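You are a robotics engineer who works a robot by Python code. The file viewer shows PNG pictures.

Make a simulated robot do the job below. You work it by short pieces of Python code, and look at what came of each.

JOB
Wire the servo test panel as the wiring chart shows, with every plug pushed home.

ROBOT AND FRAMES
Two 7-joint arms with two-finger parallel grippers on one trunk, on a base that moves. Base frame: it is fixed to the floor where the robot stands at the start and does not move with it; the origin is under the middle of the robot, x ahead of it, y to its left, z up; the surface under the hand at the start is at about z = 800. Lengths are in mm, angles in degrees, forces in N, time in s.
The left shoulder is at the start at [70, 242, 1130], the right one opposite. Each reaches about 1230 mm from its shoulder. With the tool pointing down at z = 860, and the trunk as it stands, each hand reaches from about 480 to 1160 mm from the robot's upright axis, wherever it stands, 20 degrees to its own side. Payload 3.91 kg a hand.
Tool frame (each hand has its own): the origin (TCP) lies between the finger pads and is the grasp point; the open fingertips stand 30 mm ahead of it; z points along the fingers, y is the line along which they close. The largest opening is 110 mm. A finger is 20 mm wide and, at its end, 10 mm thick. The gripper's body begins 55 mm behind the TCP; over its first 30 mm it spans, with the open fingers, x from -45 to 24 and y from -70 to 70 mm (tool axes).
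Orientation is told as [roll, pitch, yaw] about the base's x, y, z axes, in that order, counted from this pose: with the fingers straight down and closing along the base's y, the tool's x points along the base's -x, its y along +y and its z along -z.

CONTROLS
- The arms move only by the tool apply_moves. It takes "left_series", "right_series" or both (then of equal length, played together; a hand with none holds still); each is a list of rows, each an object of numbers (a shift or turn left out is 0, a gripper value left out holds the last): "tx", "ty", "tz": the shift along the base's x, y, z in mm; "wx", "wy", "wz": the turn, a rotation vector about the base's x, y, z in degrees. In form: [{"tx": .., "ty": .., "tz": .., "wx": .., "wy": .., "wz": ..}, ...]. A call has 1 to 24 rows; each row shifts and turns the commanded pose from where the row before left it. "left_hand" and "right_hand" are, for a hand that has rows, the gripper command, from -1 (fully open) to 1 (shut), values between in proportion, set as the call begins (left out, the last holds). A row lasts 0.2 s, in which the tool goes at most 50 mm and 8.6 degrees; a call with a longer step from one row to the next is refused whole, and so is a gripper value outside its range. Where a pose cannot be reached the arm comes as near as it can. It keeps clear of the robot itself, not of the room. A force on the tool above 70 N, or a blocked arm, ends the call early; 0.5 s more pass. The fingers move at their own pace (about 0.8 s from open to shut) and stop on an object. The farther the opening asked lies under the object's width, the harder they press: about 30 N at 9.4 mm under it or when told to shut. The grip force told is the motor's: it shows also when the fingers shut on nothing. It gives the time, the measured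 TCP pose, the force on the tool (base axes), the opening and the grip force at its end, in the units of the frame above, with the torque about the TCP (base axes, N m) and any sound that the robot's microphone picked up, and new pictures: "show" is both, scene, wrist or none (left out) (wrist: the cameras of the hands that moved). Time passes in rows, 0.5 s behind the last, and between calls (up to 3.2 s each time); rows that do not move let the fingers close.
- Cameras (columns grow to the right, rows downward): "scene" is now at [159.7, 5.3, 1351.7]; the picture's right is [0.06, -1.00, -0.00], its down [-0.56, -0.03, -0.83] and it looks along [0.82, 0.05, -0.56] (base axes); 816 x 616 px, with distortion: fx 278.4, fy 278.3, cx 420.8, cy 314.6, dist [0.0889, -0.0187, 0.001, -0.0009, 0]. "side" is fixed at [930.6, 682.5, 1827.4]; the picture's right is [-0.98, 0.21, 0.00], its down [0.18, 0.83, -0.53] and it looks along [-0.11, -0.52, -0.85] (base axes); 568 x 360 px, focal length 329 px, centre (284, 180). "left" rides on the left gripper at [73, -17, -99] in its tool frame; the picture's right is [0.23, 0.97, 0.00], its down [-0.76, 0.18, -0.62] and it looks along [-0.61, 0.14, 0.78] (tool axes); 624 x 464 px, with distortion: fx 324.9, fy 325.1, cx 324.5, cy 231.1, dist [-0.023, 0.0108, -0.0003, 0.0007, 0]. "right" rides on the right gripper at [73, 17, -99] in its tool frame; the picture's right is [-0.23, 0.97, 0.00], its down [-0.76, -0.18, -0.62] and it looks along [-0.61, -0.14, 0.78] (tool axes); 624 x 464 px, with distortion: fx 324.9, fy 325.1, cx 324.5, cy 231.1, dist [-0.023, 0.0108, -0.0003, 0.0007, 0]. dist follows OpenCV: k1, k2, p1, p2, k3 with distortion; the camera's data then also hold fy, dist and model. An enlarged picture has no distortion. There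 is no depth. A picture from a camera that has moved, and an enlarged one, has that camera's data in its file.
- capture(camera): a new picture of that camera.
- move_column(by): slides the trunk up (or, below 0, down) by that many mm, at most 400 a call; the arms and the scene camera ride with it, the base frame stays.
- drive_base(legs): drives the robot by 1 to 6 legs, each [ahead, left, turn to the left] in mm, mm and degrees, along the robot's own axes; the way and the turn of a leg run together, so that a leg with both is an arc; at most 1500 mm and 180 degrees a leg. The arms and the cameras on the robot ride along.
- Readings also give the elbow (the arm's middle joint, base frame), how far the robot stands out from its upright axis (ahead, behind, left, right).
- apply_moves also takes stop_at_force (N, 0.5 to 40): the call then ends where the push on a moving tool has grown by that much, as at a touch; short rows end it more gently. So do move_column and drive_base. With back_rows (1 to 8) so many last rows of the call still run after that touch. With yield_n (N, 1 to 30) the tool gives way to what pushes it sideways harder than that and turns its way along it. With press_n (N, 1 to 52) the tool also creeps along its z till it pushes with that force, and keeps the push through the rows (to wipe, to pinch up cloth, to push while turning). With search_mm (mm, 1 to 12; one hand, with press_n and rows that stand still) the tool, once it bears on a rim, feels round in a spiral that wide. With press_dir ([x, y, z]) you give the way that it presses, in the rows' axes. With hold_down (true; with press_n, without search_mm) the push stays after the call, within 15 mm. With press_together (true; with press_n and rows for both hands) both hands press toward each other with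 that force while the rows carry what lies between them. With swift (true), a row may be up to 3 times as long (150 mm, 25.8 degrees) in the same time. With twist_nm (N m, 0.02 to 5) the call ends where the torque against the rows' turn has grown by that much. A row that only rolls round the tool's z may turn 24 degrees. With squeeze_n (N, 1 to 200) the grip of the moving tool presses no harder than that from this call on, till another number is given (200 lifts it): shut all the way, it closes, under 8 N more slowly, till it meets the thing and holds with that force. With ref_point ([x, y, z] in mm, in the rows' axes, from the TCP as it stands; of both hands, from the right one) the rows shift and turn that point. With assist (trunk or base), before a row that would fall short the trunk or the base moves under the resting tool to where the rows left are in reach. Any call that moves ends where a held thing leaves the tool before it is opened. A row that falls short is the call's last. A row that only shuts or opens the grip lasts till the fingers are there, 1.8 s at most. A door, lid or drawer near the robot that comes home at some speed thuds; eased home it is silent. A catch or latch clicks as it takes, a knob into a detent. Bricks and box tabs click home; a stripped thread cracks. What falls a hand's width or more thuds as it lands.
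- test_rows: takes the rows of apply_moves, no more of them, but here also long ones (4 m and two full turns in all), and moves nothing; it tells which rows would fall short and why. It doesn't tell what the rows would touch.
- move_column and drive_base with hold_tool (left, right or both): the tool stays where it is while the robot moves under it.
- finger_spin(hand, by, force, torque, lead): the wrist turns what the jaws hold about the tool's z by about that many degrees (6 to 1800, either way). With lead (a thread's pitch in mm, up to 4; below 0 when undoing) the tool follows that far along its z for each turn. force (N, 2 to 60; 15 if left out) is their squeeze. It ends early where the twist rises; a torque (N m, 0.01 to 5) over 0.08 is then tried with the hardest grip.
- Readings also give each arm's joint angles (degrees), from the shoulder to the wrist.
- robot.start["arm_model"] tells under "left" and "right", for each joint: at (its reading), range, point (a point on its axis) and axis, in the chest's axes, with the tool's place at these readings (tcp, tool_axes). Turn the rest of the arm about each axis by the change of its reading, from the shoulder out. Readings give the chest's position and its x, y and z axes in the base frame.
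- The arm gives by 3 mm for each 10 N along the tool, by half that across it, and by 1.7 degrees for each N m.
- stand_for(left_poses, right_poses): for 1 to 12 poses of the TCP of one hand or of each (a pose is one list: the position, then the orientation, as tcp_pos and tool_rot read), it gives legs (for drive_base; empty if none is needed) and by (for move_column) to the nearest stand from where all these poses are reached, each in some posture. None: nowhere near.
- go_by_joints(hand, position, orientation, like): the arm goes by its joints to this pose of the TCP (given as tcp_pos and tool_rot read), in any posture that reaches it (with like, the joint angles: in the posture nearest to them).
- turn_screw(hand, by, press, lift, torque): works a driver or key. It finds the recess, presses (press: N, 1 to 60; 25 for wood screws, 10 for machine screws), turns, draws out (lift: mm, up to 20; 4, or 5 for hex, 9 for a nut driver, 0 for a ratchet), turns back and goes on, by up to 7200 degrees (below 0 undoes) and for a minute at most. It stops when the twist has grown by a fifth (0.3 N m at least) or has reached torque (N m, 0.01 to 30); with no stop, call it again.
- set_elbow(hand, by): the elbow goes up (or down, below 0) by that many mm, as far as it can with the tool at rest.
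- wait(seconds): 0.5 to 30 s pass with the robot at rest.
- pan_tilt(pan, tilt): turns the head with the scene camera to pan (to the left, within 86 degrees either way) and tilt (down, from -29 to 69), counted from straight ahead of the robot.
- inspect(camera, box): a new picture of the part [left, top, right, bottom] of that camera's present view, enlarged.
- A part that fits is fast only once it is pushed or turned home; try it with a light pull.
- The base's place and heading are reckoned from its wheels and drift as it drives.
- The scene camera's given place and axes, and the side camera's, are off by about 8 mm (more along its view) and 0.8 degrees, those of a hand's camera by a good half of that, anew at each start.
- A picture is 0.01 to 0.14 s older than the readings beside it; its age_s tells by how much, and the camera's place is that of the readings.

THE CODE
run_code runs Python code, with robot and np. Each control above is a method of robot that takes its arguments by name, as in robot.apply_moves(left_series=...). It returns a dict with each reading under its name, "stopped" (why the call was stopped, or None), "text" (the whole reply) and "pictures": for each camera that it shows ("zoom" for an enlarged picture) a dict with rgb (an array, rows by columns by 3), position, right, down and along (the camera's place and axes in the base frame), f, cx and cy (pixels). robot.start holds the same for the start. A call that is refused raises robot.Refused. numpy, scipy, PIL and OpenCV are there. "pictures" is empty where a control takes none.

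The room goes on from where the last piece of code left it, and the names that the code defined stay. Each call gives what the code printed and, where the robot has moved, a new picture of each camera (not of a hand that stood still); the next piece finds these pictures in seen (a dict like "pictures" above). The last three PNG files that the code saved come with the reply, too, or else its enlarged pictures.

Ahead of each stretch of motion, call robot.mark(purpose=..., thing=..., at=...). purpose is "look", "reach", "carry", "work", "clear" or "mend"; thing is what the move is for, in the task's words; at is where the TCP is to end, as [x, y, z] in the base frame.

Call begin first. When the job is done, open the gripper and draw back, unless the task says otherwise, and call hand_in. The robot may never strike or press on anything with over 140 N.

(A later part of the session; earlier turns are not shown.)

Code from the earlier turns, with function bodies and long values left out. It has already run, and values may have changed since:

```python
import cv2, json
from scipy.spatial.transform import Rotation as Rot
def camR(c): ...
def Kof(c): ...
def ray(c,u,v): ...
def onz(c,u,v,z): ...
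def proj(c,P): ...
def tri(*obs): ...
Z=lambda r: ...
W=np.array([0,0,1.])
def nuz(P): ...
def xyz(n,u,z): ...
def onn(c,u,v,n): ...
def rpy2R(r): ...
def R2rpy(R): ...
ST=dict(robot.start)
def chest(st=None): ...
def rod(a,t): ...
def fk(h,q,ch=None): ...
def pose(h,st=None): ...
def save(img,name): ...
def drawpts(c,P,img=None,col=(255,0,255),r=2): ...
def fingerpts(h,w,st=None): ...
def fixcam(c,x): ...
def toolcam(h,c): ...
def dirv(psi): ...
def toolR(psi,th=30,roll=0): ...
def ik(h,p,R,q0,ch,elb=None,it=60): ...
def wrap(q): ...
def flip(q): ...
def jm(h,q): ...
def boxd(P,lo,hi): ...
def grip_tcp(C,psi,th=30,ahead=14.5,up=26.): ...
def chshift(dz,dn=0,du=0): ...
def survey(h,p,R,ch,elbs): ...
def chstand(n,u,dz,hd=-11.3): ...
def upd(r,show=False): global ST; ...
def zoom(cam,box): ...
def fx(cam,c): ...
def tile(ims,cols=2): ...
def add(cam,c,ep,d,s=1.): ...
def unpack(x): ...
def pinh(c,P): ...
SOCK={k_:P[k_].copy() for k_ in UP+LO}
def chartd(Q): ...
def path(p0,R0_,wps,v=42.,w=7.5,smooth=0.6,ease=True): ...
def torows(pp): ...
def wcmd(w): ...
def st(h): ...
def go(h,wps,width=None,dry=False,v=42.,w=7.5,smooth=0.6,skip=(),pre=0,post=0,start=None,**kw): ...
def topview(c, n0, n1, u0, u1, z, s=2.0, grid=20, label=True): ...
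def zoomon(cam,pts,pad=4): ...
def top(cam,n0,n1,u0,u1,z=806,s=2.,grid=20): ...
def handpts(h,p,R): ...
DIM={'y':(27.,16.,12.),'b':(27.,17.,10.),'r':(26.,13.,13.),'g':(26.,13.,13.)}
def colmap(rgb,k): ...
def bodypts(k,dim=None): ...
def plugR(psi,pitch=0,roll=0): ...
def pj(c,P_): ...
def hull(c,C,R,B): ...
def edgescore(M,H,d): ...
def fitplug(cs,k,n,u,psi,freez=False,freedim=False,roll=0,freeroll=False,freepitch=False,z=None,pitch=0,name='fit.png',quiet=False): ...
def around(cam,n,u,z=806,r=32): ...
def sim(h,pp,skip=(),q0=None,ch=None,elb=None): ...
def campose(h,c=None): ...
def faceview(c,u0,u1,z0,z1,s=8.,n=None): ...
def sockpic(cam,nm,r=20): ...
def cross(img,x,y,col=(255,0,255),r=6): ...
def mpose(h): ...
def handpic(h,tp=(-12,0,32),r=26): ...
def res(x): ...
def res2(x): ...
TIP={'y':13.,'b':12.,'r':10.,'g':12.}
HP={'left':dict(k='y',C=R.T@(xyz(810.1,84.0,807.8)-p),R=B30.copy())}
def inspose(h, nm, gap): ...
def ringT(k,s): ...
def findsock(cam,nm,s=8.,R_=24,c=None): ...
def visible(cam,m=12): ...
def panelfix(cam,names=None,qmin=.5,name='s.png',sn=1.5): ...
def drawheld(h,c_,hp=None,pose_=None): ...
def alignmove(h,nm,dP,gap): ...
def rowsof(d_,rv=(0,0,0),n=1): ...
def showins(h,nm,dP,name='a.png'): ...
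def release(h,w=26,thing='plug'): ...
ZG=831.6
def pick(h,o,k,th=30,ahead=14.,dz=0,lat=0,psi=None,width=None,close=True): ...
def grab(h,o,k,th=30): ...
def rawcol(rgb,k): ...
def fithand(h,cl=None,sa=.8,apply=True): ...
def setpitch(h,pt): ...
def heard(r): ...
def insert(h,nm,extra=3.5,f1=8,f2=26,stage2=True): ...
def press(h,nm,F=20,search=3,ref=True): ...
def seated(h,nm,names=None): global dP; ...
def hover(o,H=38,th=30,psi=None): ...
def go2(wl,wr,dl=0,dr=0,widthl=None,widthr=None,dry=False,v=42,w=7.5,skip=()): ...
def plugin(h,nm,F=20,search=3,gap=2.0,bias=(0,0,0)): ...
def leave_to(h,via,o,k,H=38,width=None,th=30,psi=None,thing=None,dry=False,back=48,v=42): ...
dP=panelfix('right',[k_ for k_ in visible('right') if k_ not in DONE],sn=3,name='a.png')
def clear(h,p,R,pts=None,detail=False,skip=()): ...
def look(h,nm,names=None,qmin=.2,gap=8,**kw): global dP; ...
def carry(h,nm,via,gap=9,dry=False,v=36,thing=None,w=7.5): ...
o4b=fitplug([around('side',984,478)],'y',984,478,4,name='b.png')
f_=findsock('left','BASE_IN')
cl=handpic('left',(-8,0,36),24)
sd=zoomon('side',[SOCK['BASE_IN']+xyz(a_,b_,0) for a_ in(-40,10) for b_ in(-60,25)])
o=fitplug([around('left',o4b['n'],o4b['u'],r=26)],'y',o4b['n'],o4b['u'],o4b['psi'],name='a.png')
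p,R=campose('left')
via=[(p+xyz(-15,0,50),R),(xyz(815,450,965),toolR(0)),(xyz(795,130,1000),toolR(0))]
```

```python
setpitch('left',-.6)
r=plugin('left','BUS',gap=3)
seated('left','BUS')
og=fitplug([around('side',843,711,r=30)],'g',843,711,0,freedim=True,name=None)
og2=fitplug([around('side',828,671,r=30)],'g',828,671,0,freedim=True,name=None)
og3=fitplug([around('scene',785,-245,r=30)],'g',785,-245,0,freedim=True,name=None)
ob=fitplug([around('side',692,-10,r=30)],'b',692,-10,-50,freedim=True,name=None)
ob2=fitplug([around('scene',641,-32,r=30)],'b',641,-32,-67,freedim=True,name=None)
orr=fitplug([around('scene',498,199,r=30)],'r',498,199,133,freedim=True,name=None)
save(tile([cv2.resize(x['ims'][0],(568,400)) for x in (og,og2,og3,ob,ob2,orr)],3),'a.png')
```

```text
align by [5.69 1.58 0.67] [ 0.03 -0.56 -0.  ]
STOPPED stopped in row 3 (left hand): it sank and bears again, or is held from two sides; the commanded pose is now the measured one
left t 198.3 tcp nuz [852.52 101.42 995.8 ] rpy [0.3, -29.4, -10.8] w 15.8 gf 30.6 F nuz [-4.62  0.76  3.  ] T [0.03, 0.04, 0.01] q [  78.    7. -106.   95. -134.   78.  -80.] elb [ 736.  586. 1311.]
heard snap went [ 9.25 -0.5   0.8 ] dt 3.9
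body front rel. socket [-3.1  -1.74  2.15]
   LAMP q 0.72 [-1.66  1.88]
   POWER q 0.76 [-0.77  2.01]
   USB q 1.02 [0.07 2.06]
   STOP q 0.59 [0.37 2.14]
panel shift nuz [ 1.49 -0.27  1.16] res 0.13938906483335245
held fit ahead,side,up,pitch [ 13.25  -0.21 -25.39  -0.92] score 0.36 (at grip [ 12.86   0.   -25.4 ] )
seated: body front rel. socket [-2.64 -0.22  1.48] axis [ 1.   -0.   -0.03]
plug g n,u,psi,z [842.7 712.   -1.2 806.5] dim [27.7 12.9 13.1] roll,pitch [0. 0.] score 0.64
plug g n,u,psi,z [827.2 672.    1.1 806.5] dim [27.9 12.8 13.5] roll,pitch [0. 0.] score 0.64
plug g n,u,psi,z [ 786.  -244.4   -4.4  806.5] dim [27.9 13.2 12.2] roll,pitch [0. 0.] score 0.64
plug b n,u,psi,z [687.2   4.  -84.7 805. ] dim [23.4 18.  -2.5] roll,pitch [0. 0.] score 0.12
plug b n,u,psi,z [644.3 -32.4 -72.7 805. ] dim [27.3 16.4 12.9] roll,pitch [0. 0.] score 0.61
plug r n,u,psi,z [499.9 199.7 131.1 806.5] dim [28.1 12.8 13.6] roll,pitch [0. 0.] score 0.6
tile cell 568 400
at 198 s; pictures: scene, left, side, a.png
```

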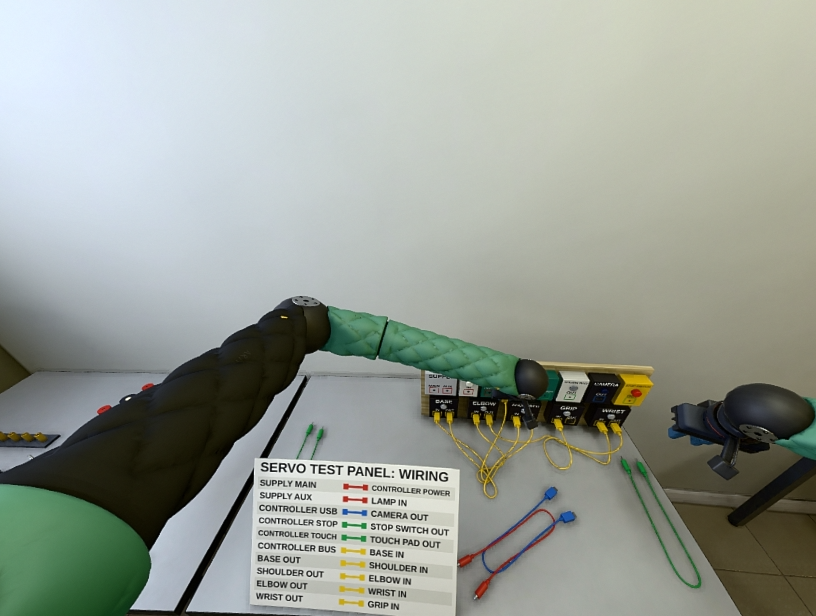

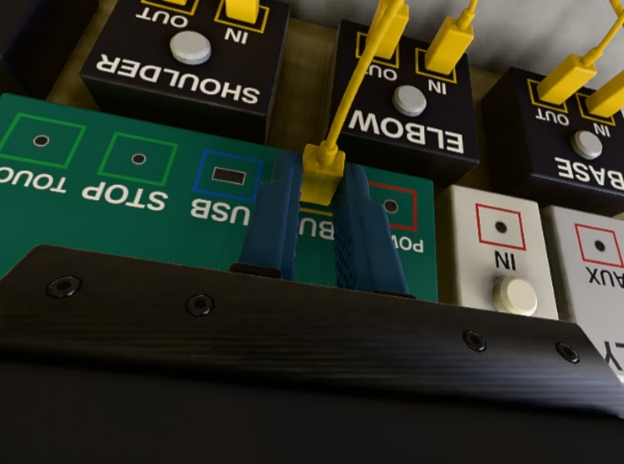

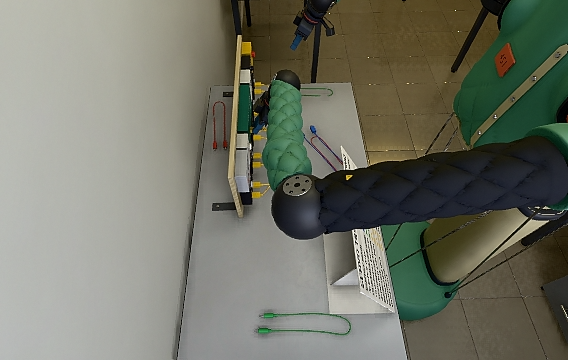

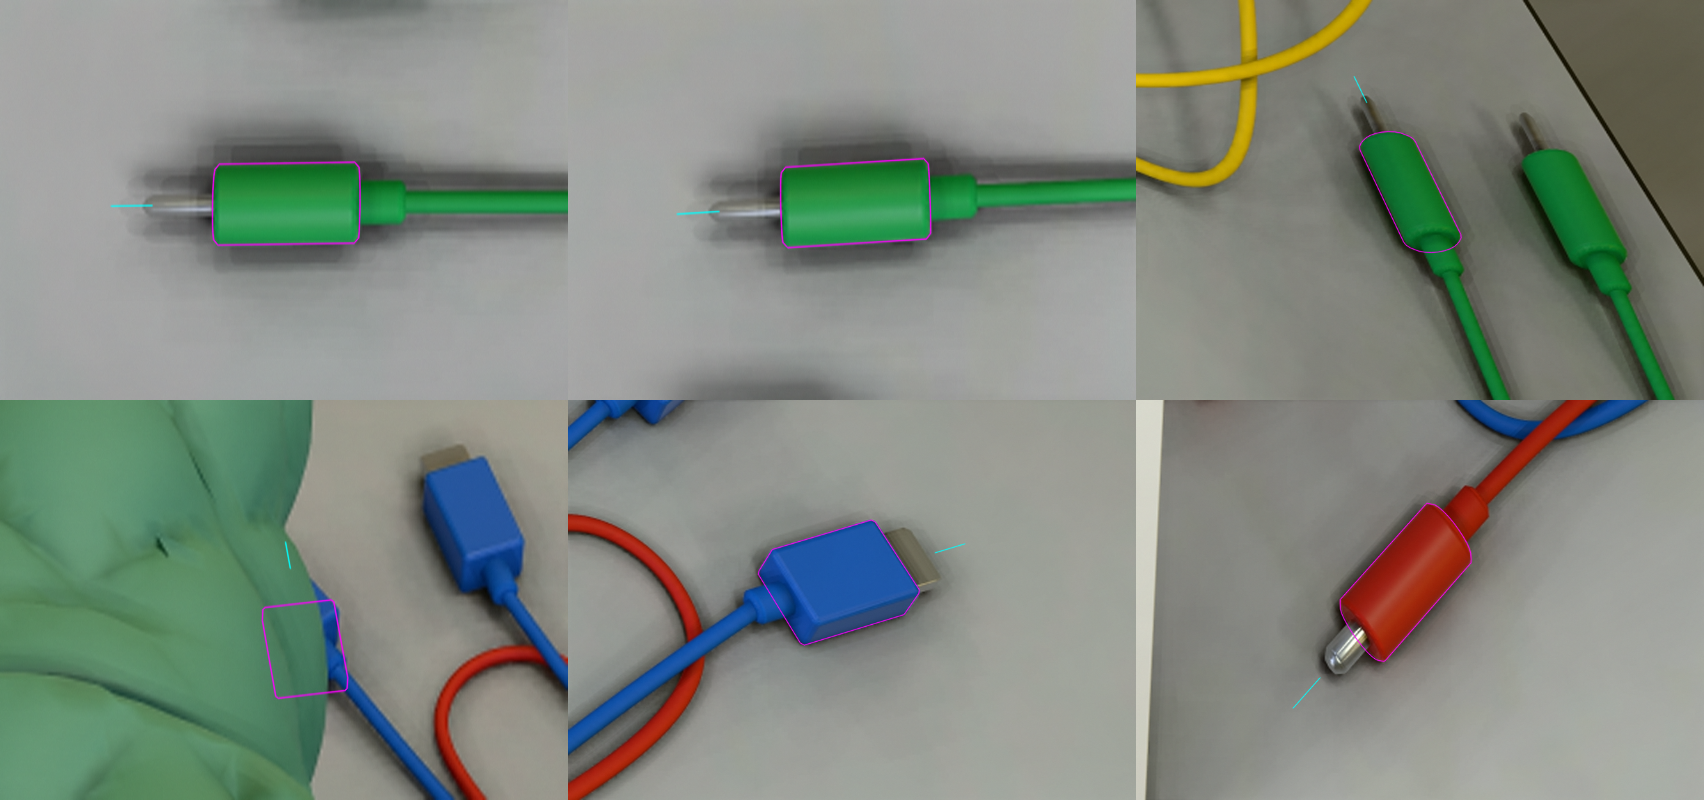

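```python
DIM.update(g=(27.4,13.,13.),r=(27.4,13.,13.),b=(27.,16.6,13.));TIP.update(g=14.,r=10.,b=10.)
og2a=fitplug([around('scene',828,672,r=34)],'g',828,672,1,name=None)
via=[(xyz(815,250,1040),toolR(0)),(xyz(825,640,1000),toolR(0))]
_=leave_to('left',via,og2a,'g',dry=True)
release('left',w=26,thing='yellow lead plug in CONTROLLER BUS')
r=leave_to('left',via,og2a,'g',H=34)
o=fitplug([around('left',og2a['n'],og2a['u'],r=26)],'g',og2a['n'],og2a['u'],og2a['psi'],name='a.png')
ph,Rh=hover(o,0);_=go('left',[(ph,Rh)],dry=True,v=15)
```

```text
plug g n,u,psi,z [829.  670.7   1.2 806.5] dim [27.4 13.  13. ] roll,pitch [0. 0.] score 0.65
19 rows {'q': [75.0, 60.0, -119.0, 112.0, -154.0, 48.0, -92.0], 'elbow': [493.0, 1009.0, 1338.0], 'clear': {'chart': (38, 'fore', 18), 'panel': (41, 'hand', 0)}, 'jm': (10, 5, 18), 'err': 0.0} | every row is in reach
left t 204.9 tcp nuz [815.05 669.96 862.7 ] rpy [0.0, -30.0, -9.4] w 26.0 gf 0.1 F nuz [-0.02  1.22 -0.1 ] T [0.0, -0.01, 0.03] q [  74.   59. -118.  111. -154.   47.  -92.] elb [ 499. 1011. 1328.]
plug g n,u,psi,z [829.3 673.8   1.3 806.5] dim [27.4 13.  13. ] roll,pitch [0. 0.] score 0.62
4 rows {'q': [71.0, 58.0, -118.0, 109.0, -156.0, 46.0, -91.0], 'elbow': [500.0, 1003.0, 1315.0], 'clear': {'chart': (38, 'fore', 0), 'table': (58, 'cam', 3)}, 'jm': (8, 5, 2), 'err': 0.0} | every row is in reach
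at 205 s; pictures: scene, left, side, a.png
```

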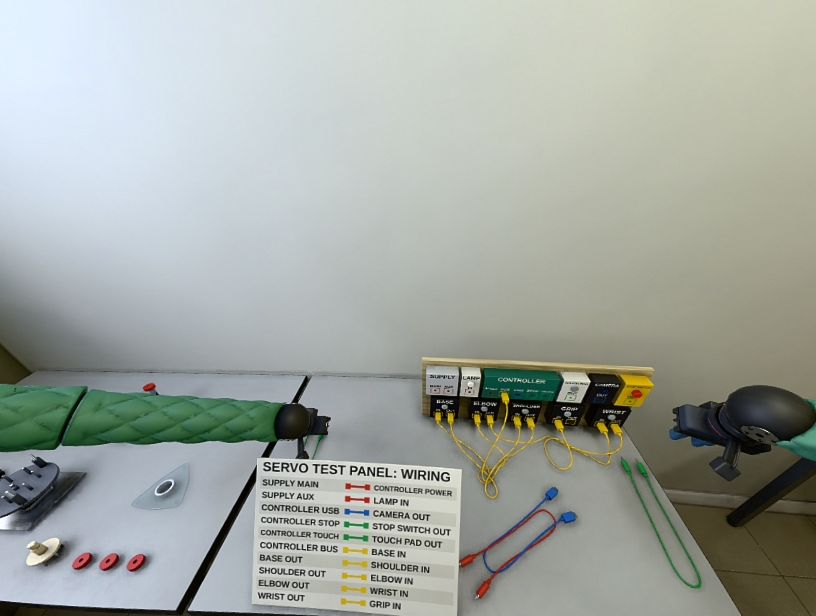

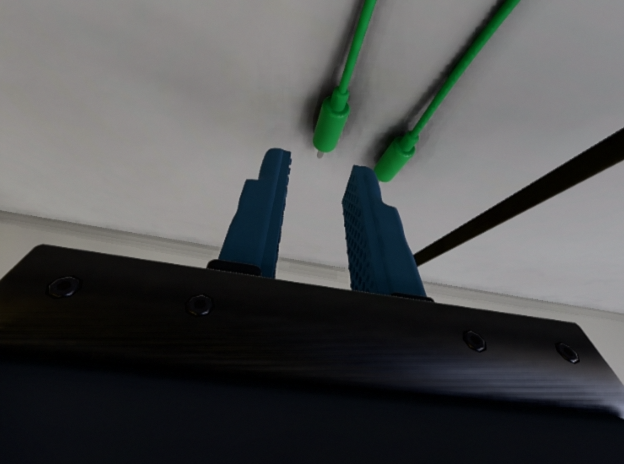

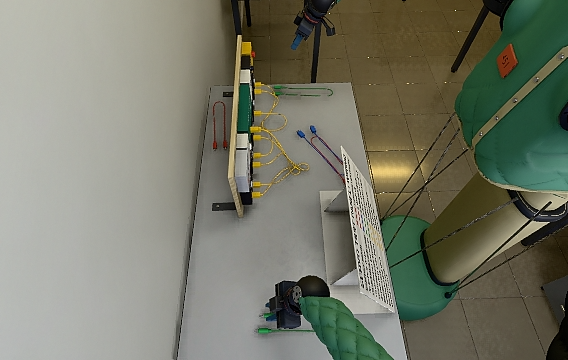

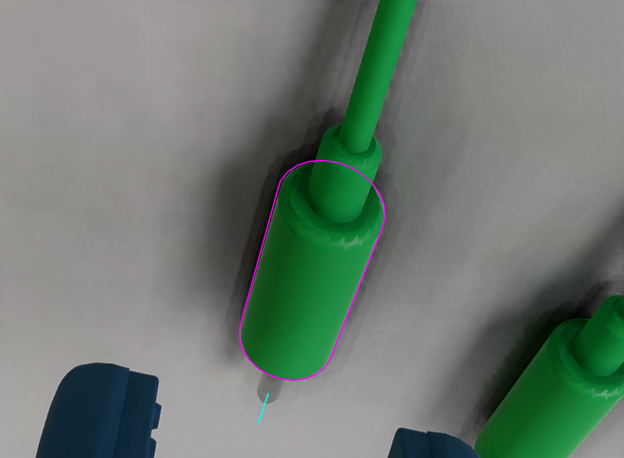

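```python
def pick2(h,o,k,th=30,ahead=14.,lat=0,psi=None,close=True):
    psi=o['psi'] if psi is None else psi;Rt=toolR(psi,th);t=np.radians(th)
    ah=ahead+(30*np.sin(t)+10*np.cos(t)-23.66)+(13.5-DIM[k][0]/2)
    pg=o['C']-dirv(psi)*ah+Rt[:,1]*lat;pg[2]=ZG+2.5+(10*np.sin(t)+30*np.cos(t)-30.98)
    p,R=campose(h);dxy=np.linalg.norm((pg-p)[:2]);da=np.degrees(Rot.from_matrix(Rt@R.T).magnitude())
    wp=[(pg+W*min(16,p[2]-pg[2]),Rt),(pg,Rt)] if (dxy>2.5 or da>4) else [(pg,Rt)]
    rows=torows(path(p,R,wp,12,5,.3))+[dict(tz=-1.2)]*5
    r=upd(robot.apply_moves(**{h+'_series':rows,'stop_at_force':3}));st(h)
    z=campose(h)[0][2]-(10*np.sin(t)+30*np.cos(t)-30.98)
    if z>835.5: print('stopped high',z);return False
    if close: grab(h,o,k,th)
    return True
ok=pick2('left',o,'g',ahead=13.)
x=fithand('left',apply=False);save(np.hstack([drawheld('left',handpic('left',(-6,0,35),24))]),'a.png')
p,R=campose('left')
via=[(p+xyz(10,-3,50),R),(xyz(860,620,960),toolR(0)),(xyz(815,420,990),toolR(0)),(xyz(805,215,1015),toolR(0)),(xyz(765,90,1015),toolR(0)),(xyz(780,-10,1000),toolR(0))]
_=carry('left','TOUCH',via,dry=True)
```

```text
left t 207.3 tcp nuz [818.45 672.43 830.6 ] rpy [0.0, -30.4, -9.0] w 25.9 gf 0.1 F nuz [1.22 0.02 1.2 ] T [0.0, 0.0, -0.01] q [  70.   58. -117.  108. -157.   46.  -90.] elb [ 503. 1000. 1309.]
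left t 208.1 tcp nuz [817.81 671.5  832.2 ] rpy [0.0, -30.4, -9.0] w 11.5 gf 30.1 F nuz [-1.7  0.9  3. ] T [0.0, 0.03, -0.04] q [  70.   58. -117.  108. -157.   46.  -90.] elb [ 503. 1000. 1309.]
in hand (ahead, side, up) [ 11.56   0.   -25.02]
held fit ahead,side,up,pitch [ 11.91  -0.34 -23.75  -1.41] score 0.31 (at grip [ 11.56   0.   -25.02] )
25 rows {'q': [75.0, -6.0, -103.0, 83.0, -134.0, 80.0, -81.0], 'elbow': [718.0, 466.0, 1285.0], 'clear': {'chart': (41, 'fore', 0), 'panel': (38, 'hand', 24)}, 'jm': (9, 5, 0), 'err': 0.0} | every row is in reach
at 208 s; pictures: scene, left, side, a.png
```

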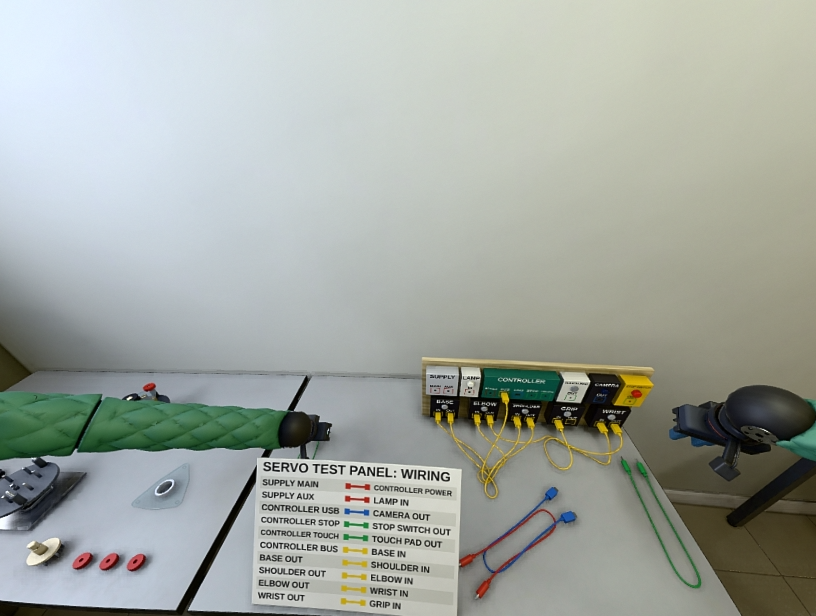

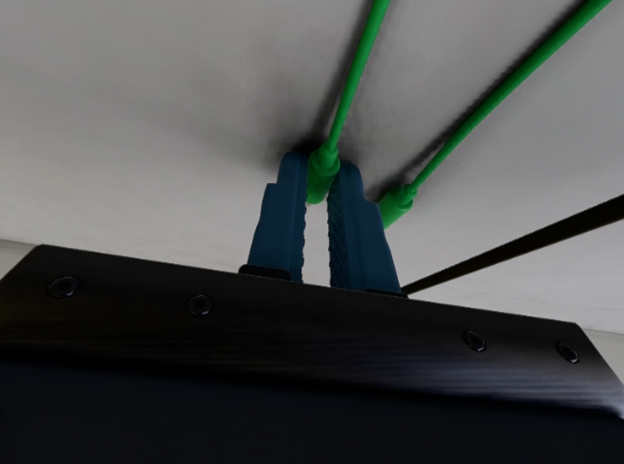

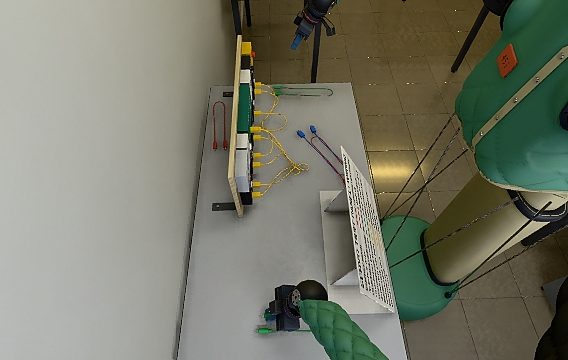

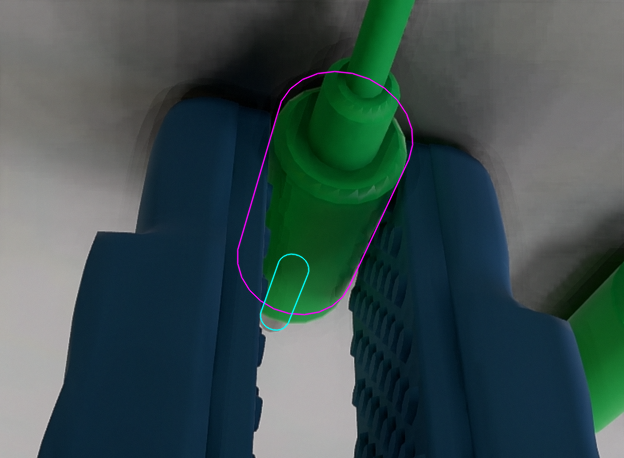

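```python
ABIAS={'left':1.4,'right':.6}
def grab(h,o,k,th=30):
    r=upd(robot.apply_moves(**{h+'_series':[{}],h+'_hand':1.0}));st(h)
    p,R=mpose(h);B=toolR(0,th).T@plugR(0);a_=(R@B).T@(o['C']-p);a_[1]=0;a_[0]+=ABIAS[h]
    HP[h]=dict(k=k,C=B@a_,R=B,a0=a_.copy(),B=B);print('in hand (ahead, side, up)',a_)
HP['left']['a0'][0]+=1.4;fithand('left');setpitch('left',0)
r=carry('left','TOUCH',via,v=34)
d_,rv=look('left','TOUCH')
```

```text
held fit ahead,side,up,pitch [ 13.19  -0.13 -24.57  -0.5 ] score 0.33 (at grip [ 12.96   0.   -25.02] )
left t 215.1 tcp nuz [831.1  -19.81 991.2 ] rpy [-0.2, -29.9, -10.4] w 11.5 gf 30.2 F nuz [ 0.17 -0.88  0.2 ] T [-0.02, 0.05, 0.01] q [  76.   -5. -104.   84. -134.   79.  -79.] elb [ 724.  472. 1291.]
reading offset [-1.06  0.51 -1.  ]
held fit ahead,side,up,pitch [ 13.17  -0.04 -24.52  -0.29] score 0.28 (at grip [ 12.96   0.   -25.02] )
   POWER q 0.89 [2.69 0.41]
   USB q 1.08 [2.13 0.51]
   STOP q 0.10 [1.94 0.57]
   TOUCH q 0.12 [0.73 0.67]
   PAD q 0.92 [1.35 0.74]
   GRIP_OUT q 0.76 [ 0.55 -0.8 ]
panel shift [-0.9   1.53  0.95]
align by [6.95 0.78 1.81] [ 0.23 -0.49 -0.01]
at 215 s; pictures: scene, left, side, s.png, a.png
```

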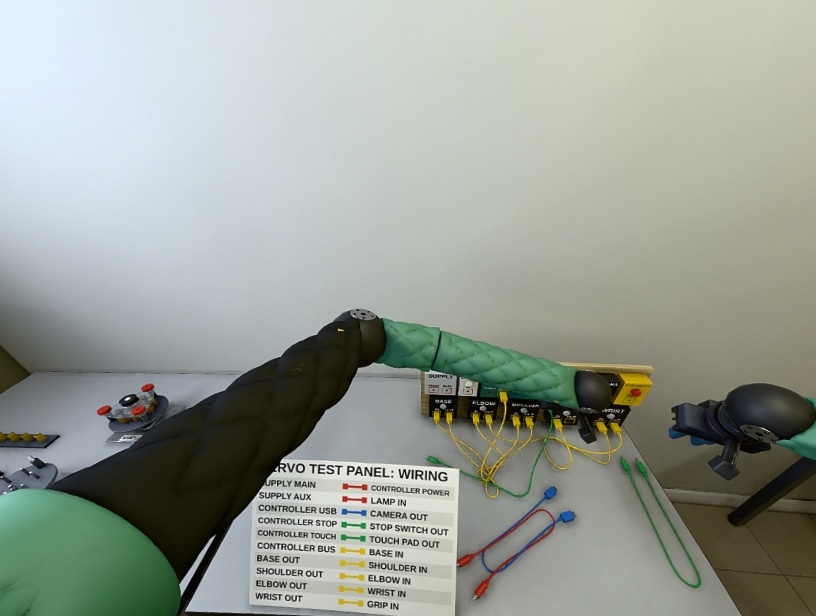

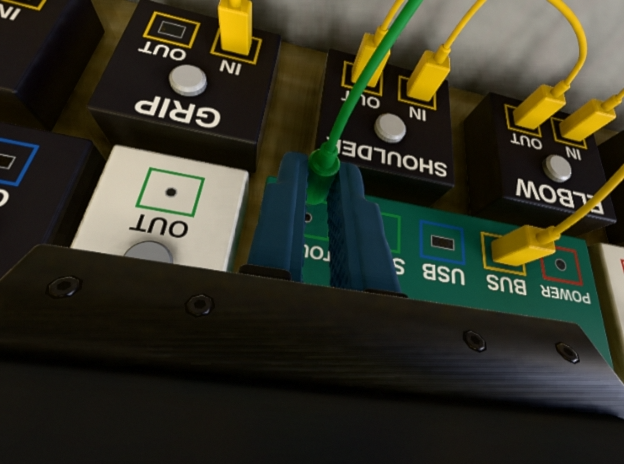

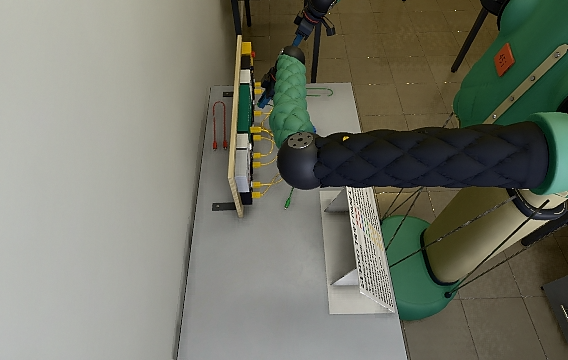

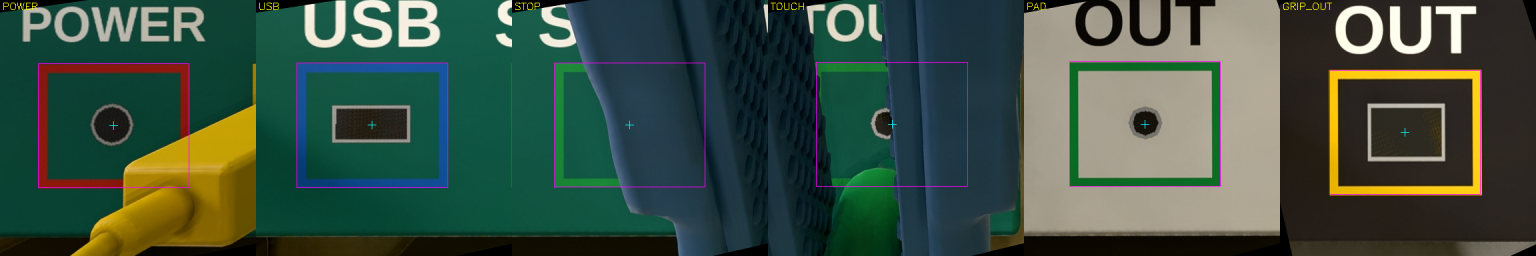

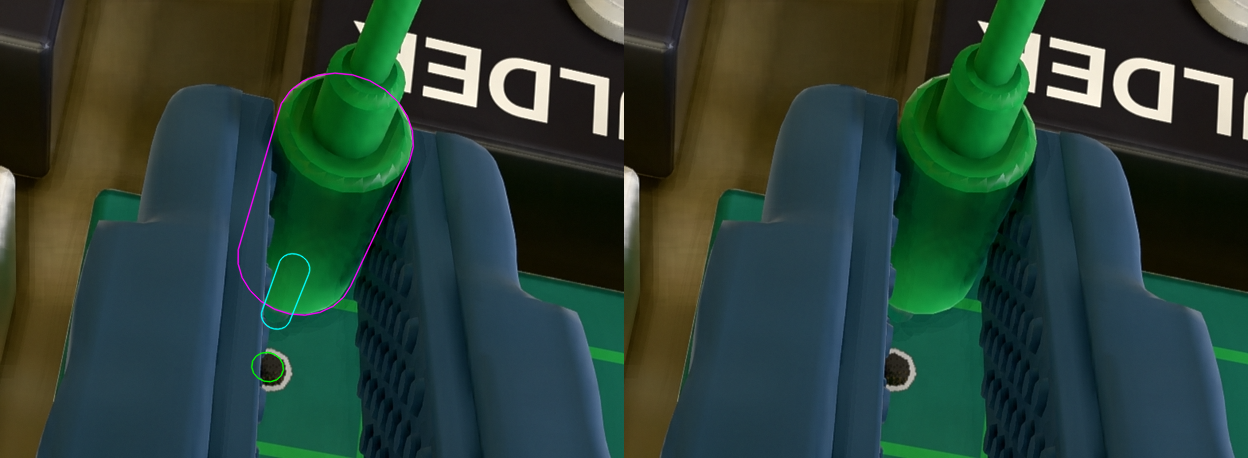

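```python
r=plugin('left','TOUCH',gap=2.5,bias=(0,.3,.1))
seated('left','TOUCH',['POWER','USB','PAD']);cl=showins('left','TOUCH',dP)
save(top('scene',620,880,-120,400,806,2.6),'b.png')
```

```text
align by [6.45 1.08 1.91] [ 0.23 -0.49 -0.01]
STOPPED stopped in row 3 (left hand): it sank and bears again, or is held from two sides; the commanded pose is now the measured one
left t 221.6 tcp nuz [854.25 -17.4  994.8 ] rpy [0.2, -29.3, -10.7] w 11.5 gf 30.0 F nuz [-5.17 -0.66  2.9 ] T [-0.04, -0.01, 0.03] q [  77.   -6. -104.   82. -132.   78.  -82.] elb [ 725.  470. 1298.]
heard snap went [ 6.68 -0.37  0.6 ] dt 5.3
body front rel. socket [ 0.02 -1.53  1.34]
   POWER q 0.87 [-0.9  1.2]
   USB q 1.05 [-0.49  1.18]
   PAD q 0.92 [0.06 1.1 ]
panel shift nuz [ 0.53 -0.14  0.85] res 0.04427301671528028
held fit ahead,side,up,pitch [ 13.04  -0.1  -24.46  -0.27] score 0.29 (at grip [ 12.96   0.   -25.02] )
seated: body front rel. socket [-1.54  0.09  1.51] axis [ 1.   -0.   -0.02]
at 222 s; pictures: scene, left, side, a.png, b.png
```

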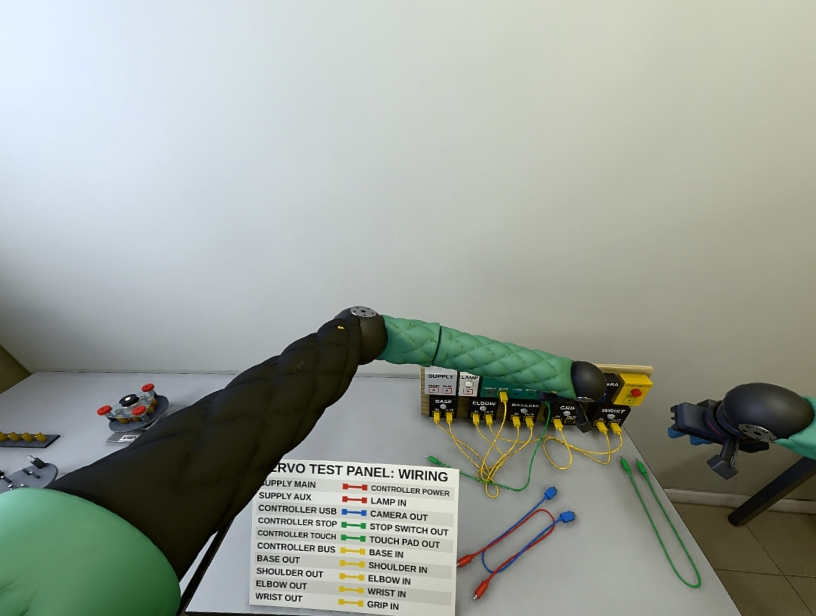

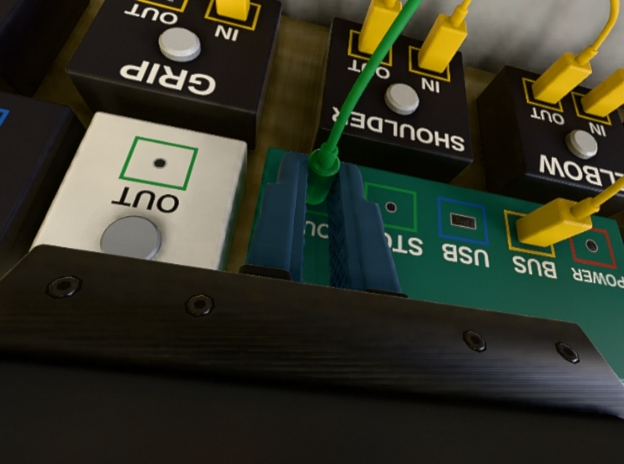

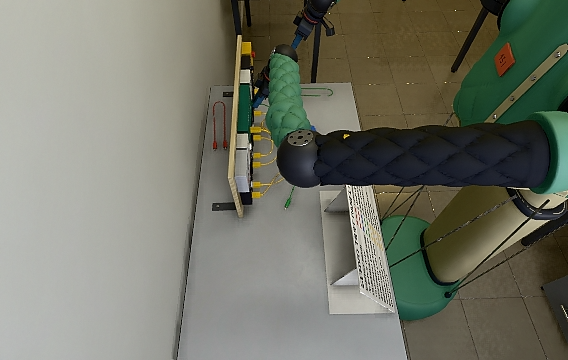

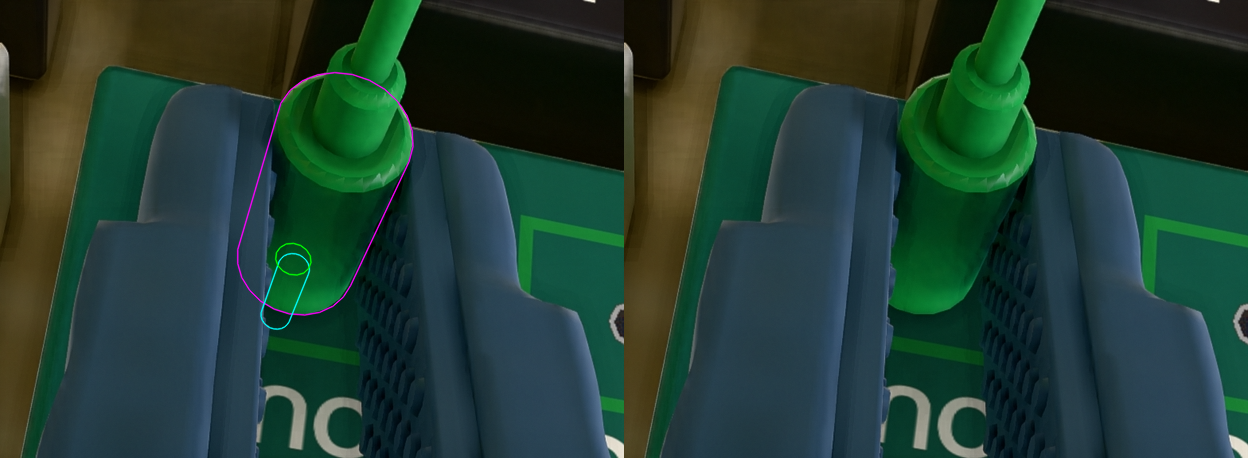

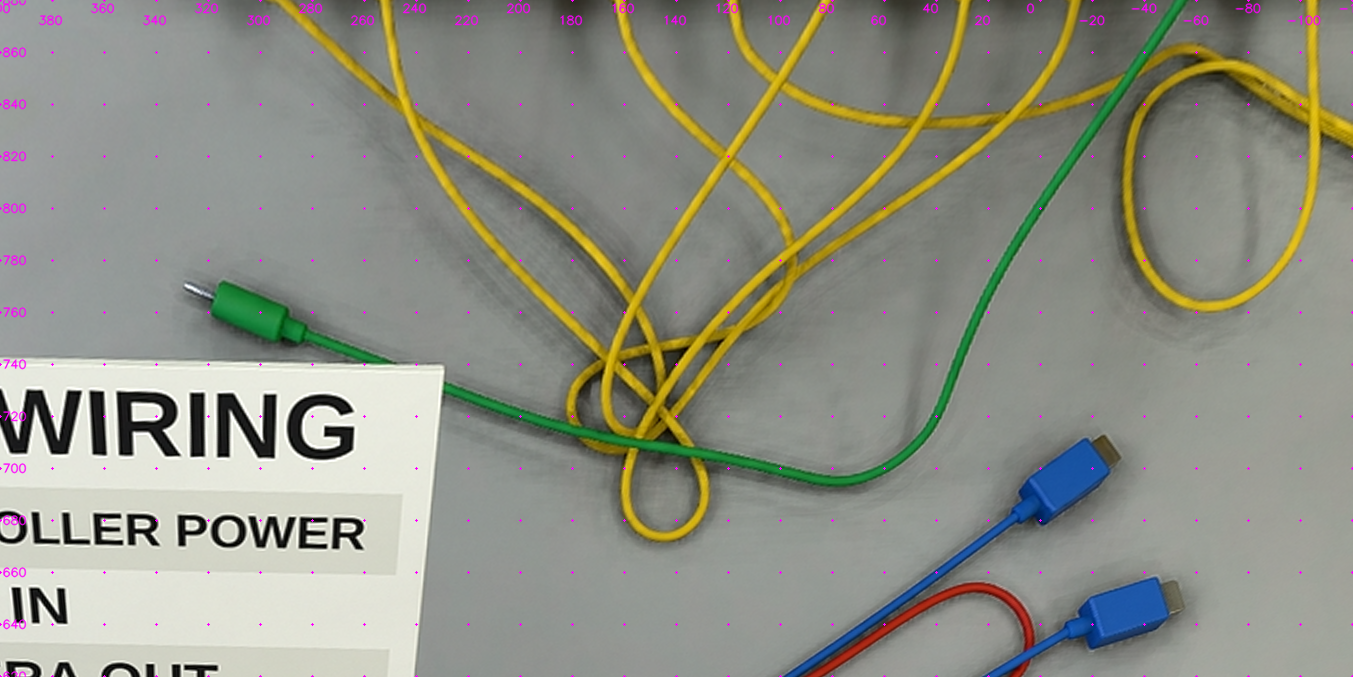

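```python
og2b=fitplug([around('scene',760,304,r=34)],'g',760,304,70,name=None)
via=[(xyz(790,120,1060),toolR(15)),(xyz(765,275,985),toolR(62))]
_=leave_to('left',via,og2b,'g',dry=True)
release('left',w=24,thing='green lead plug in CONTROLLER TOUCH')
r=leave_to('left',via,og2b,'g',H=40,thing='green lead second plug')
o=fitplug([around('left',og2b['n'],og2b['u'],r=26)],'g',og2b['n'],og2b['u'],og2b['psi'],name='a.png')
ph,Rh=hover(o,0);_=go('left',[(ph,Rh)],dry=True,v=15)
save(zoomon('scene',[xyz(740+a_,170+b_,870) for a_ in(-90,90) for b_ in(-110,110)])['rgb'],'b.png')
```

```text
plug g n,u,psi,z [759.7 303.8  67.2 806.5] dim [27.4 13.  13. ] roll,pitch [0. 0.] score 0.63
15 rows {'q': [63.0, 18.0, -102.0, 100.0, -132.0, 104.0, -23.0], 'elbow': [673.0, 681.0, 1183.0], 'clear': {'chart': (50, 'fore', 14), 'panel': (40, 'hand', 0)}, 'jm': (7, 6, 10), 'err': 0.0} | every row is in reach
left t 226.1 tcp nuz [756.63 288.24 869.6 ] rpy [-0.2, -30.1, 56.7] w 24.1 gf 0.1 F nuz [ 0.04 -0.2  -0.5 ] T [0.0, -0.01, -0.02] q [  71.   15. -112.   99. -125.   96.  -18.] elb [ 705.  665. 1242.]
plug g n,u,psi,z [761.2 304.3  67.5 806.5] dim [27.4 13.  13. ] roll,pitch [0. 0.] score 0.58
4 rows {'q': [69.0, 14.0, -113.0, 97.0, -126.0, 94.0, -18.0], 'elbow': [699.0, 652.0, 1223.0], 'clear': {'chart': (58, 'fore', 3), 'panel': (63, 'hand', 0), 'table': (58, 'cam', 3)}, 'jm': (19, 6, 0), 'err': 0.0} | every row is in reach
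at 226 s; pictures: scene, left, side, a.png, b.png
```

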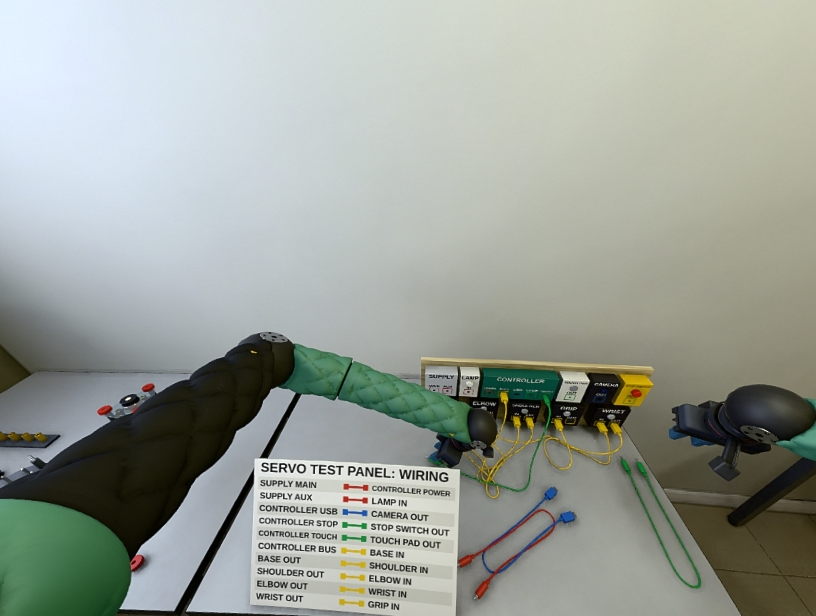

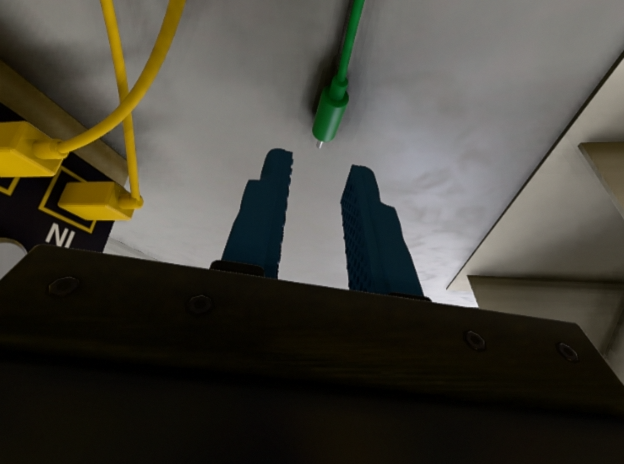

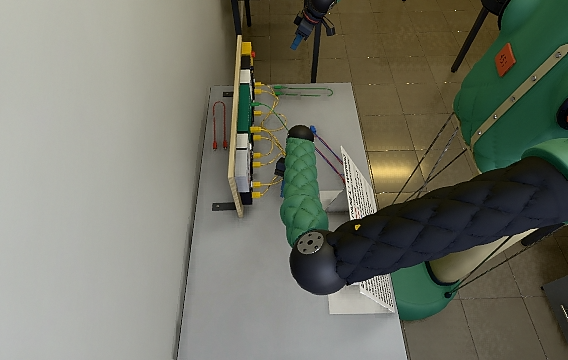

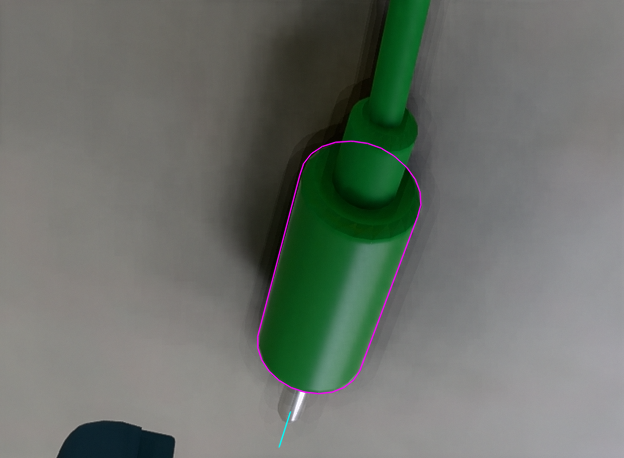

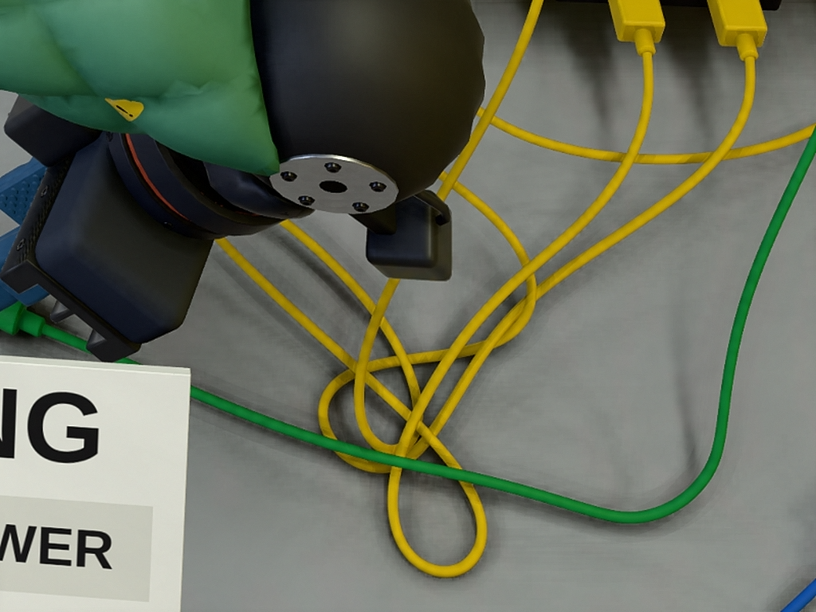

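```python
ok=pick2('left',o,'g',ahead=13.)
p,R=campose('left')
via=[(p+xyz(0,0,110),toolR(62)),(xyz(765,170,1035),toolR(25)),(xyz(770,-60,1030),toolR(0)),(xyz(790,-88,1003),toolR(0))]
_=carry('left','PAD',via,dry=True)
if ok and 10<ST['left_width']<14:
    r=carry('left','PAD',via,v=34)
    d_,rv=look('left','PAD')
```

```text
STOPPED stopped in row 9 (left hand): the force on the tool changed by as much as was asked; the commanded pose now lies on the row's line, as far along as the tool got
left t 229.2 tcp nuz [755.86 292.88 830.9 ] rpy [-0.1, -30.1, 56.8] w 24.1 gf 0.0 F nuz [-0.26  0.87  1.8 ] T [0.04, 0.03, -0.01] q [  69.   14. -114.   96. -126.   94.  -18.] elb [ 698.  658. 1223.]
left t 229.7 tcp nuz [755.66 292.85 830.9 ] rpy [0.0, -30.2, 56.8] w 11.4 gf 29.9 F nuz [-0.87 -0.77  2.2 ] T [-0.01, 0.04, 0.01] q [  69.   14. -114.   96. -126.   94.  -18.] elb [ 698.  658. 1223.]
in hand (ahead, side, up) [ 13.96   0.   -24.34]
19 rows {'q': [81.0, -15.0, -110.0, 75.0, -125.0, 74.0, -77.0], 'elbow': [710.0, 380.0, 1336.0], 'clear': {'chart': (59, 'fore', 0), 'panel': (40, 'hand', 18)}, 'jm': (8, 2, 17), 'err': 0.0} | every row is in reach
left t 234.0 tcp nuz [832.53 -90.86 992.7 ] rpy [-0.4, -29.8, -10.4] w 11.4 gf 30.1 F nuz [-0.04 -0.31 -0.2 ] T [-0.01, 0.02, -0.02] q [  81.  -15. -111.   75. -126.   73.  -77.] elb [ 709.  384. 1341.]
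reading offset [ 0.23 -0.51 -0.48]
held fit ahead,side,up,pitch [ 14.04   0.14 -25.58   0.71] score 0.33 (at grip [ 13.96   0.   -24.34] )
   USB q 1.02 [-1.41  1.75]
   STOP q 0.55 [-1.03  1.78]
   CAM q 0.86 [0.5  1.93]
   GRIP_OUT q 0.78 [0.04 2.06]
panel shift [ 1.14 -0.06  1.19]
align by [6.31 1.04 2.  ] [0.33 0.55 0.13]
at 234 s; pictures: scene, left, side, s.png, a.png
```

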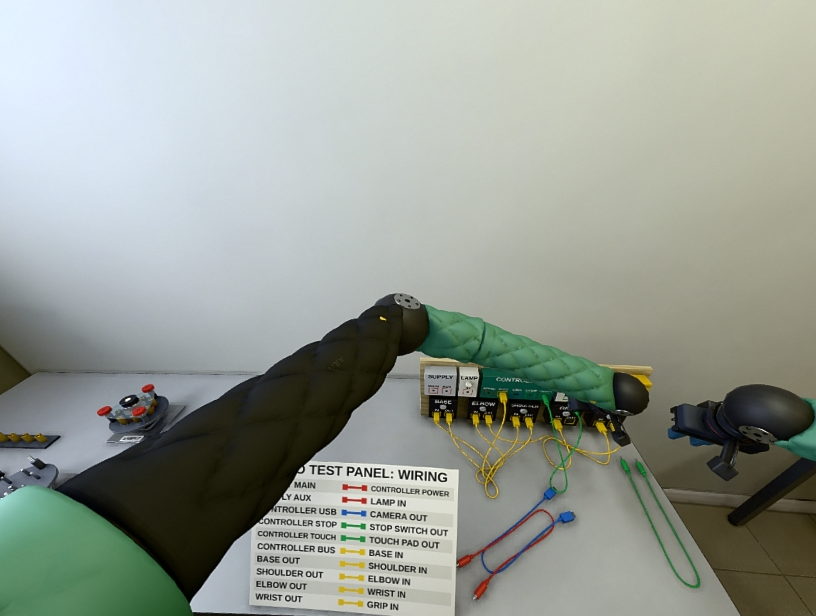

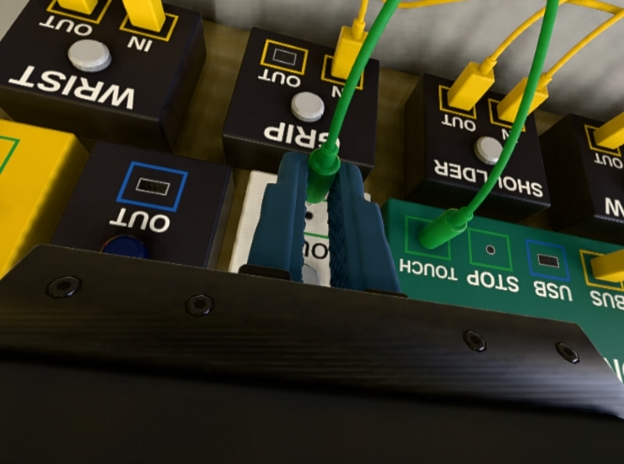

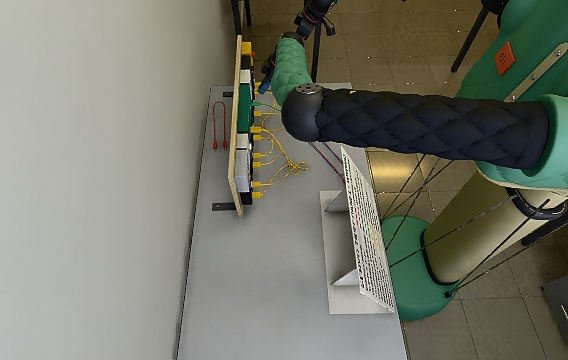

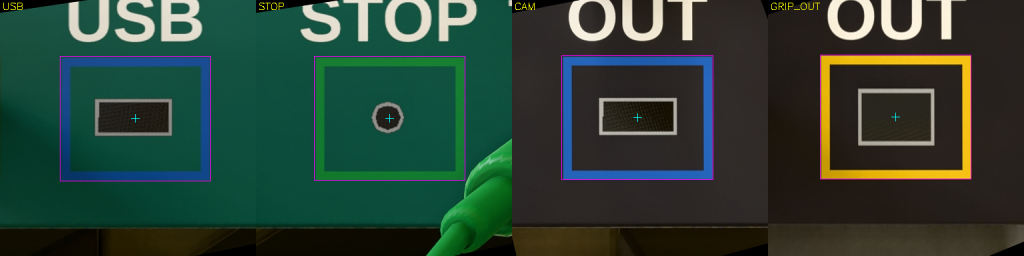

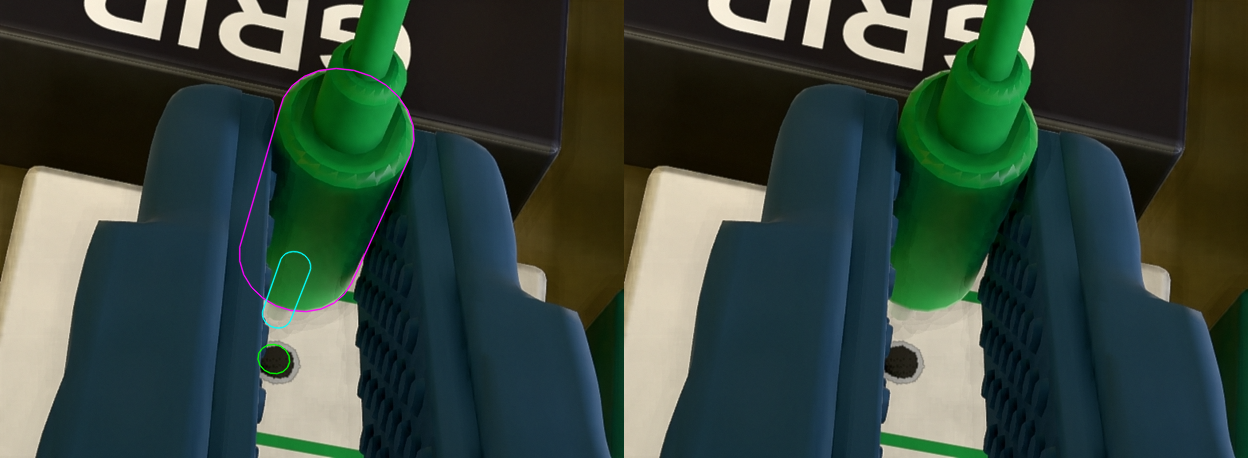

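```python
HP['left']['a0'][0]=13.2;fithand('left');setpitch('left',0)
r=plugin('left','PAD',gap=2.5,bias=(0,.3,.1))
seated('left','PAD',['USB','STOP','CAM'])
save(top('scene',450,880,-320,280,806,2.3),'b.png')
```

```text
held fit ahead,side,up,pitch [ 13.25   0.01 -25.04  -0.02] score 0.33 (at grip [ 13.2    0.   -24.34] )
align by [6.28 1.48 1.4 ] [ 0.33 -0.17  0.14]
STOPPED stopped in row 3 (left hand): it sank and bears again, or is held from two sides; the commanded pose is now the measured one
left t 244.9 tcp nuz [854.45 -89.5  995.9 ] rpy [0.4, -29.0, -11.0] w 11.4 gf 30.2 F nuz [-3.83  0.91 -0.3 ] T [0.04, 0.05, 0.05] q [  82.  -15. -111.   72. -123.   72.  -80.] elb [ 711.  391. 1343.]
heard snap went [6.62 0.53 0.6 ] dt 10.1
body front rel. socket [-1.73  0.61  0.68]
   USB q 1.06 [-0.02  0.5 ]
   STOP q 0.57 [0.13 0.61]
   CAM q 0.90 [0.4 1.1]
panel shift nuz [0.23 0.22 0.6 ] res 0.2721616273683338
held fit ahead,side,up,pitch [ 13.28   0.04 -25.11   0.43] score 0.35 (at grip [ 13.2    0.   -24.34] )
seated: body front rel. socket [-0.79  0.37  1.31] axis [ 1.   -0.01 -0.01]
at 245 s; pictures: scene, left, side, b.png
```

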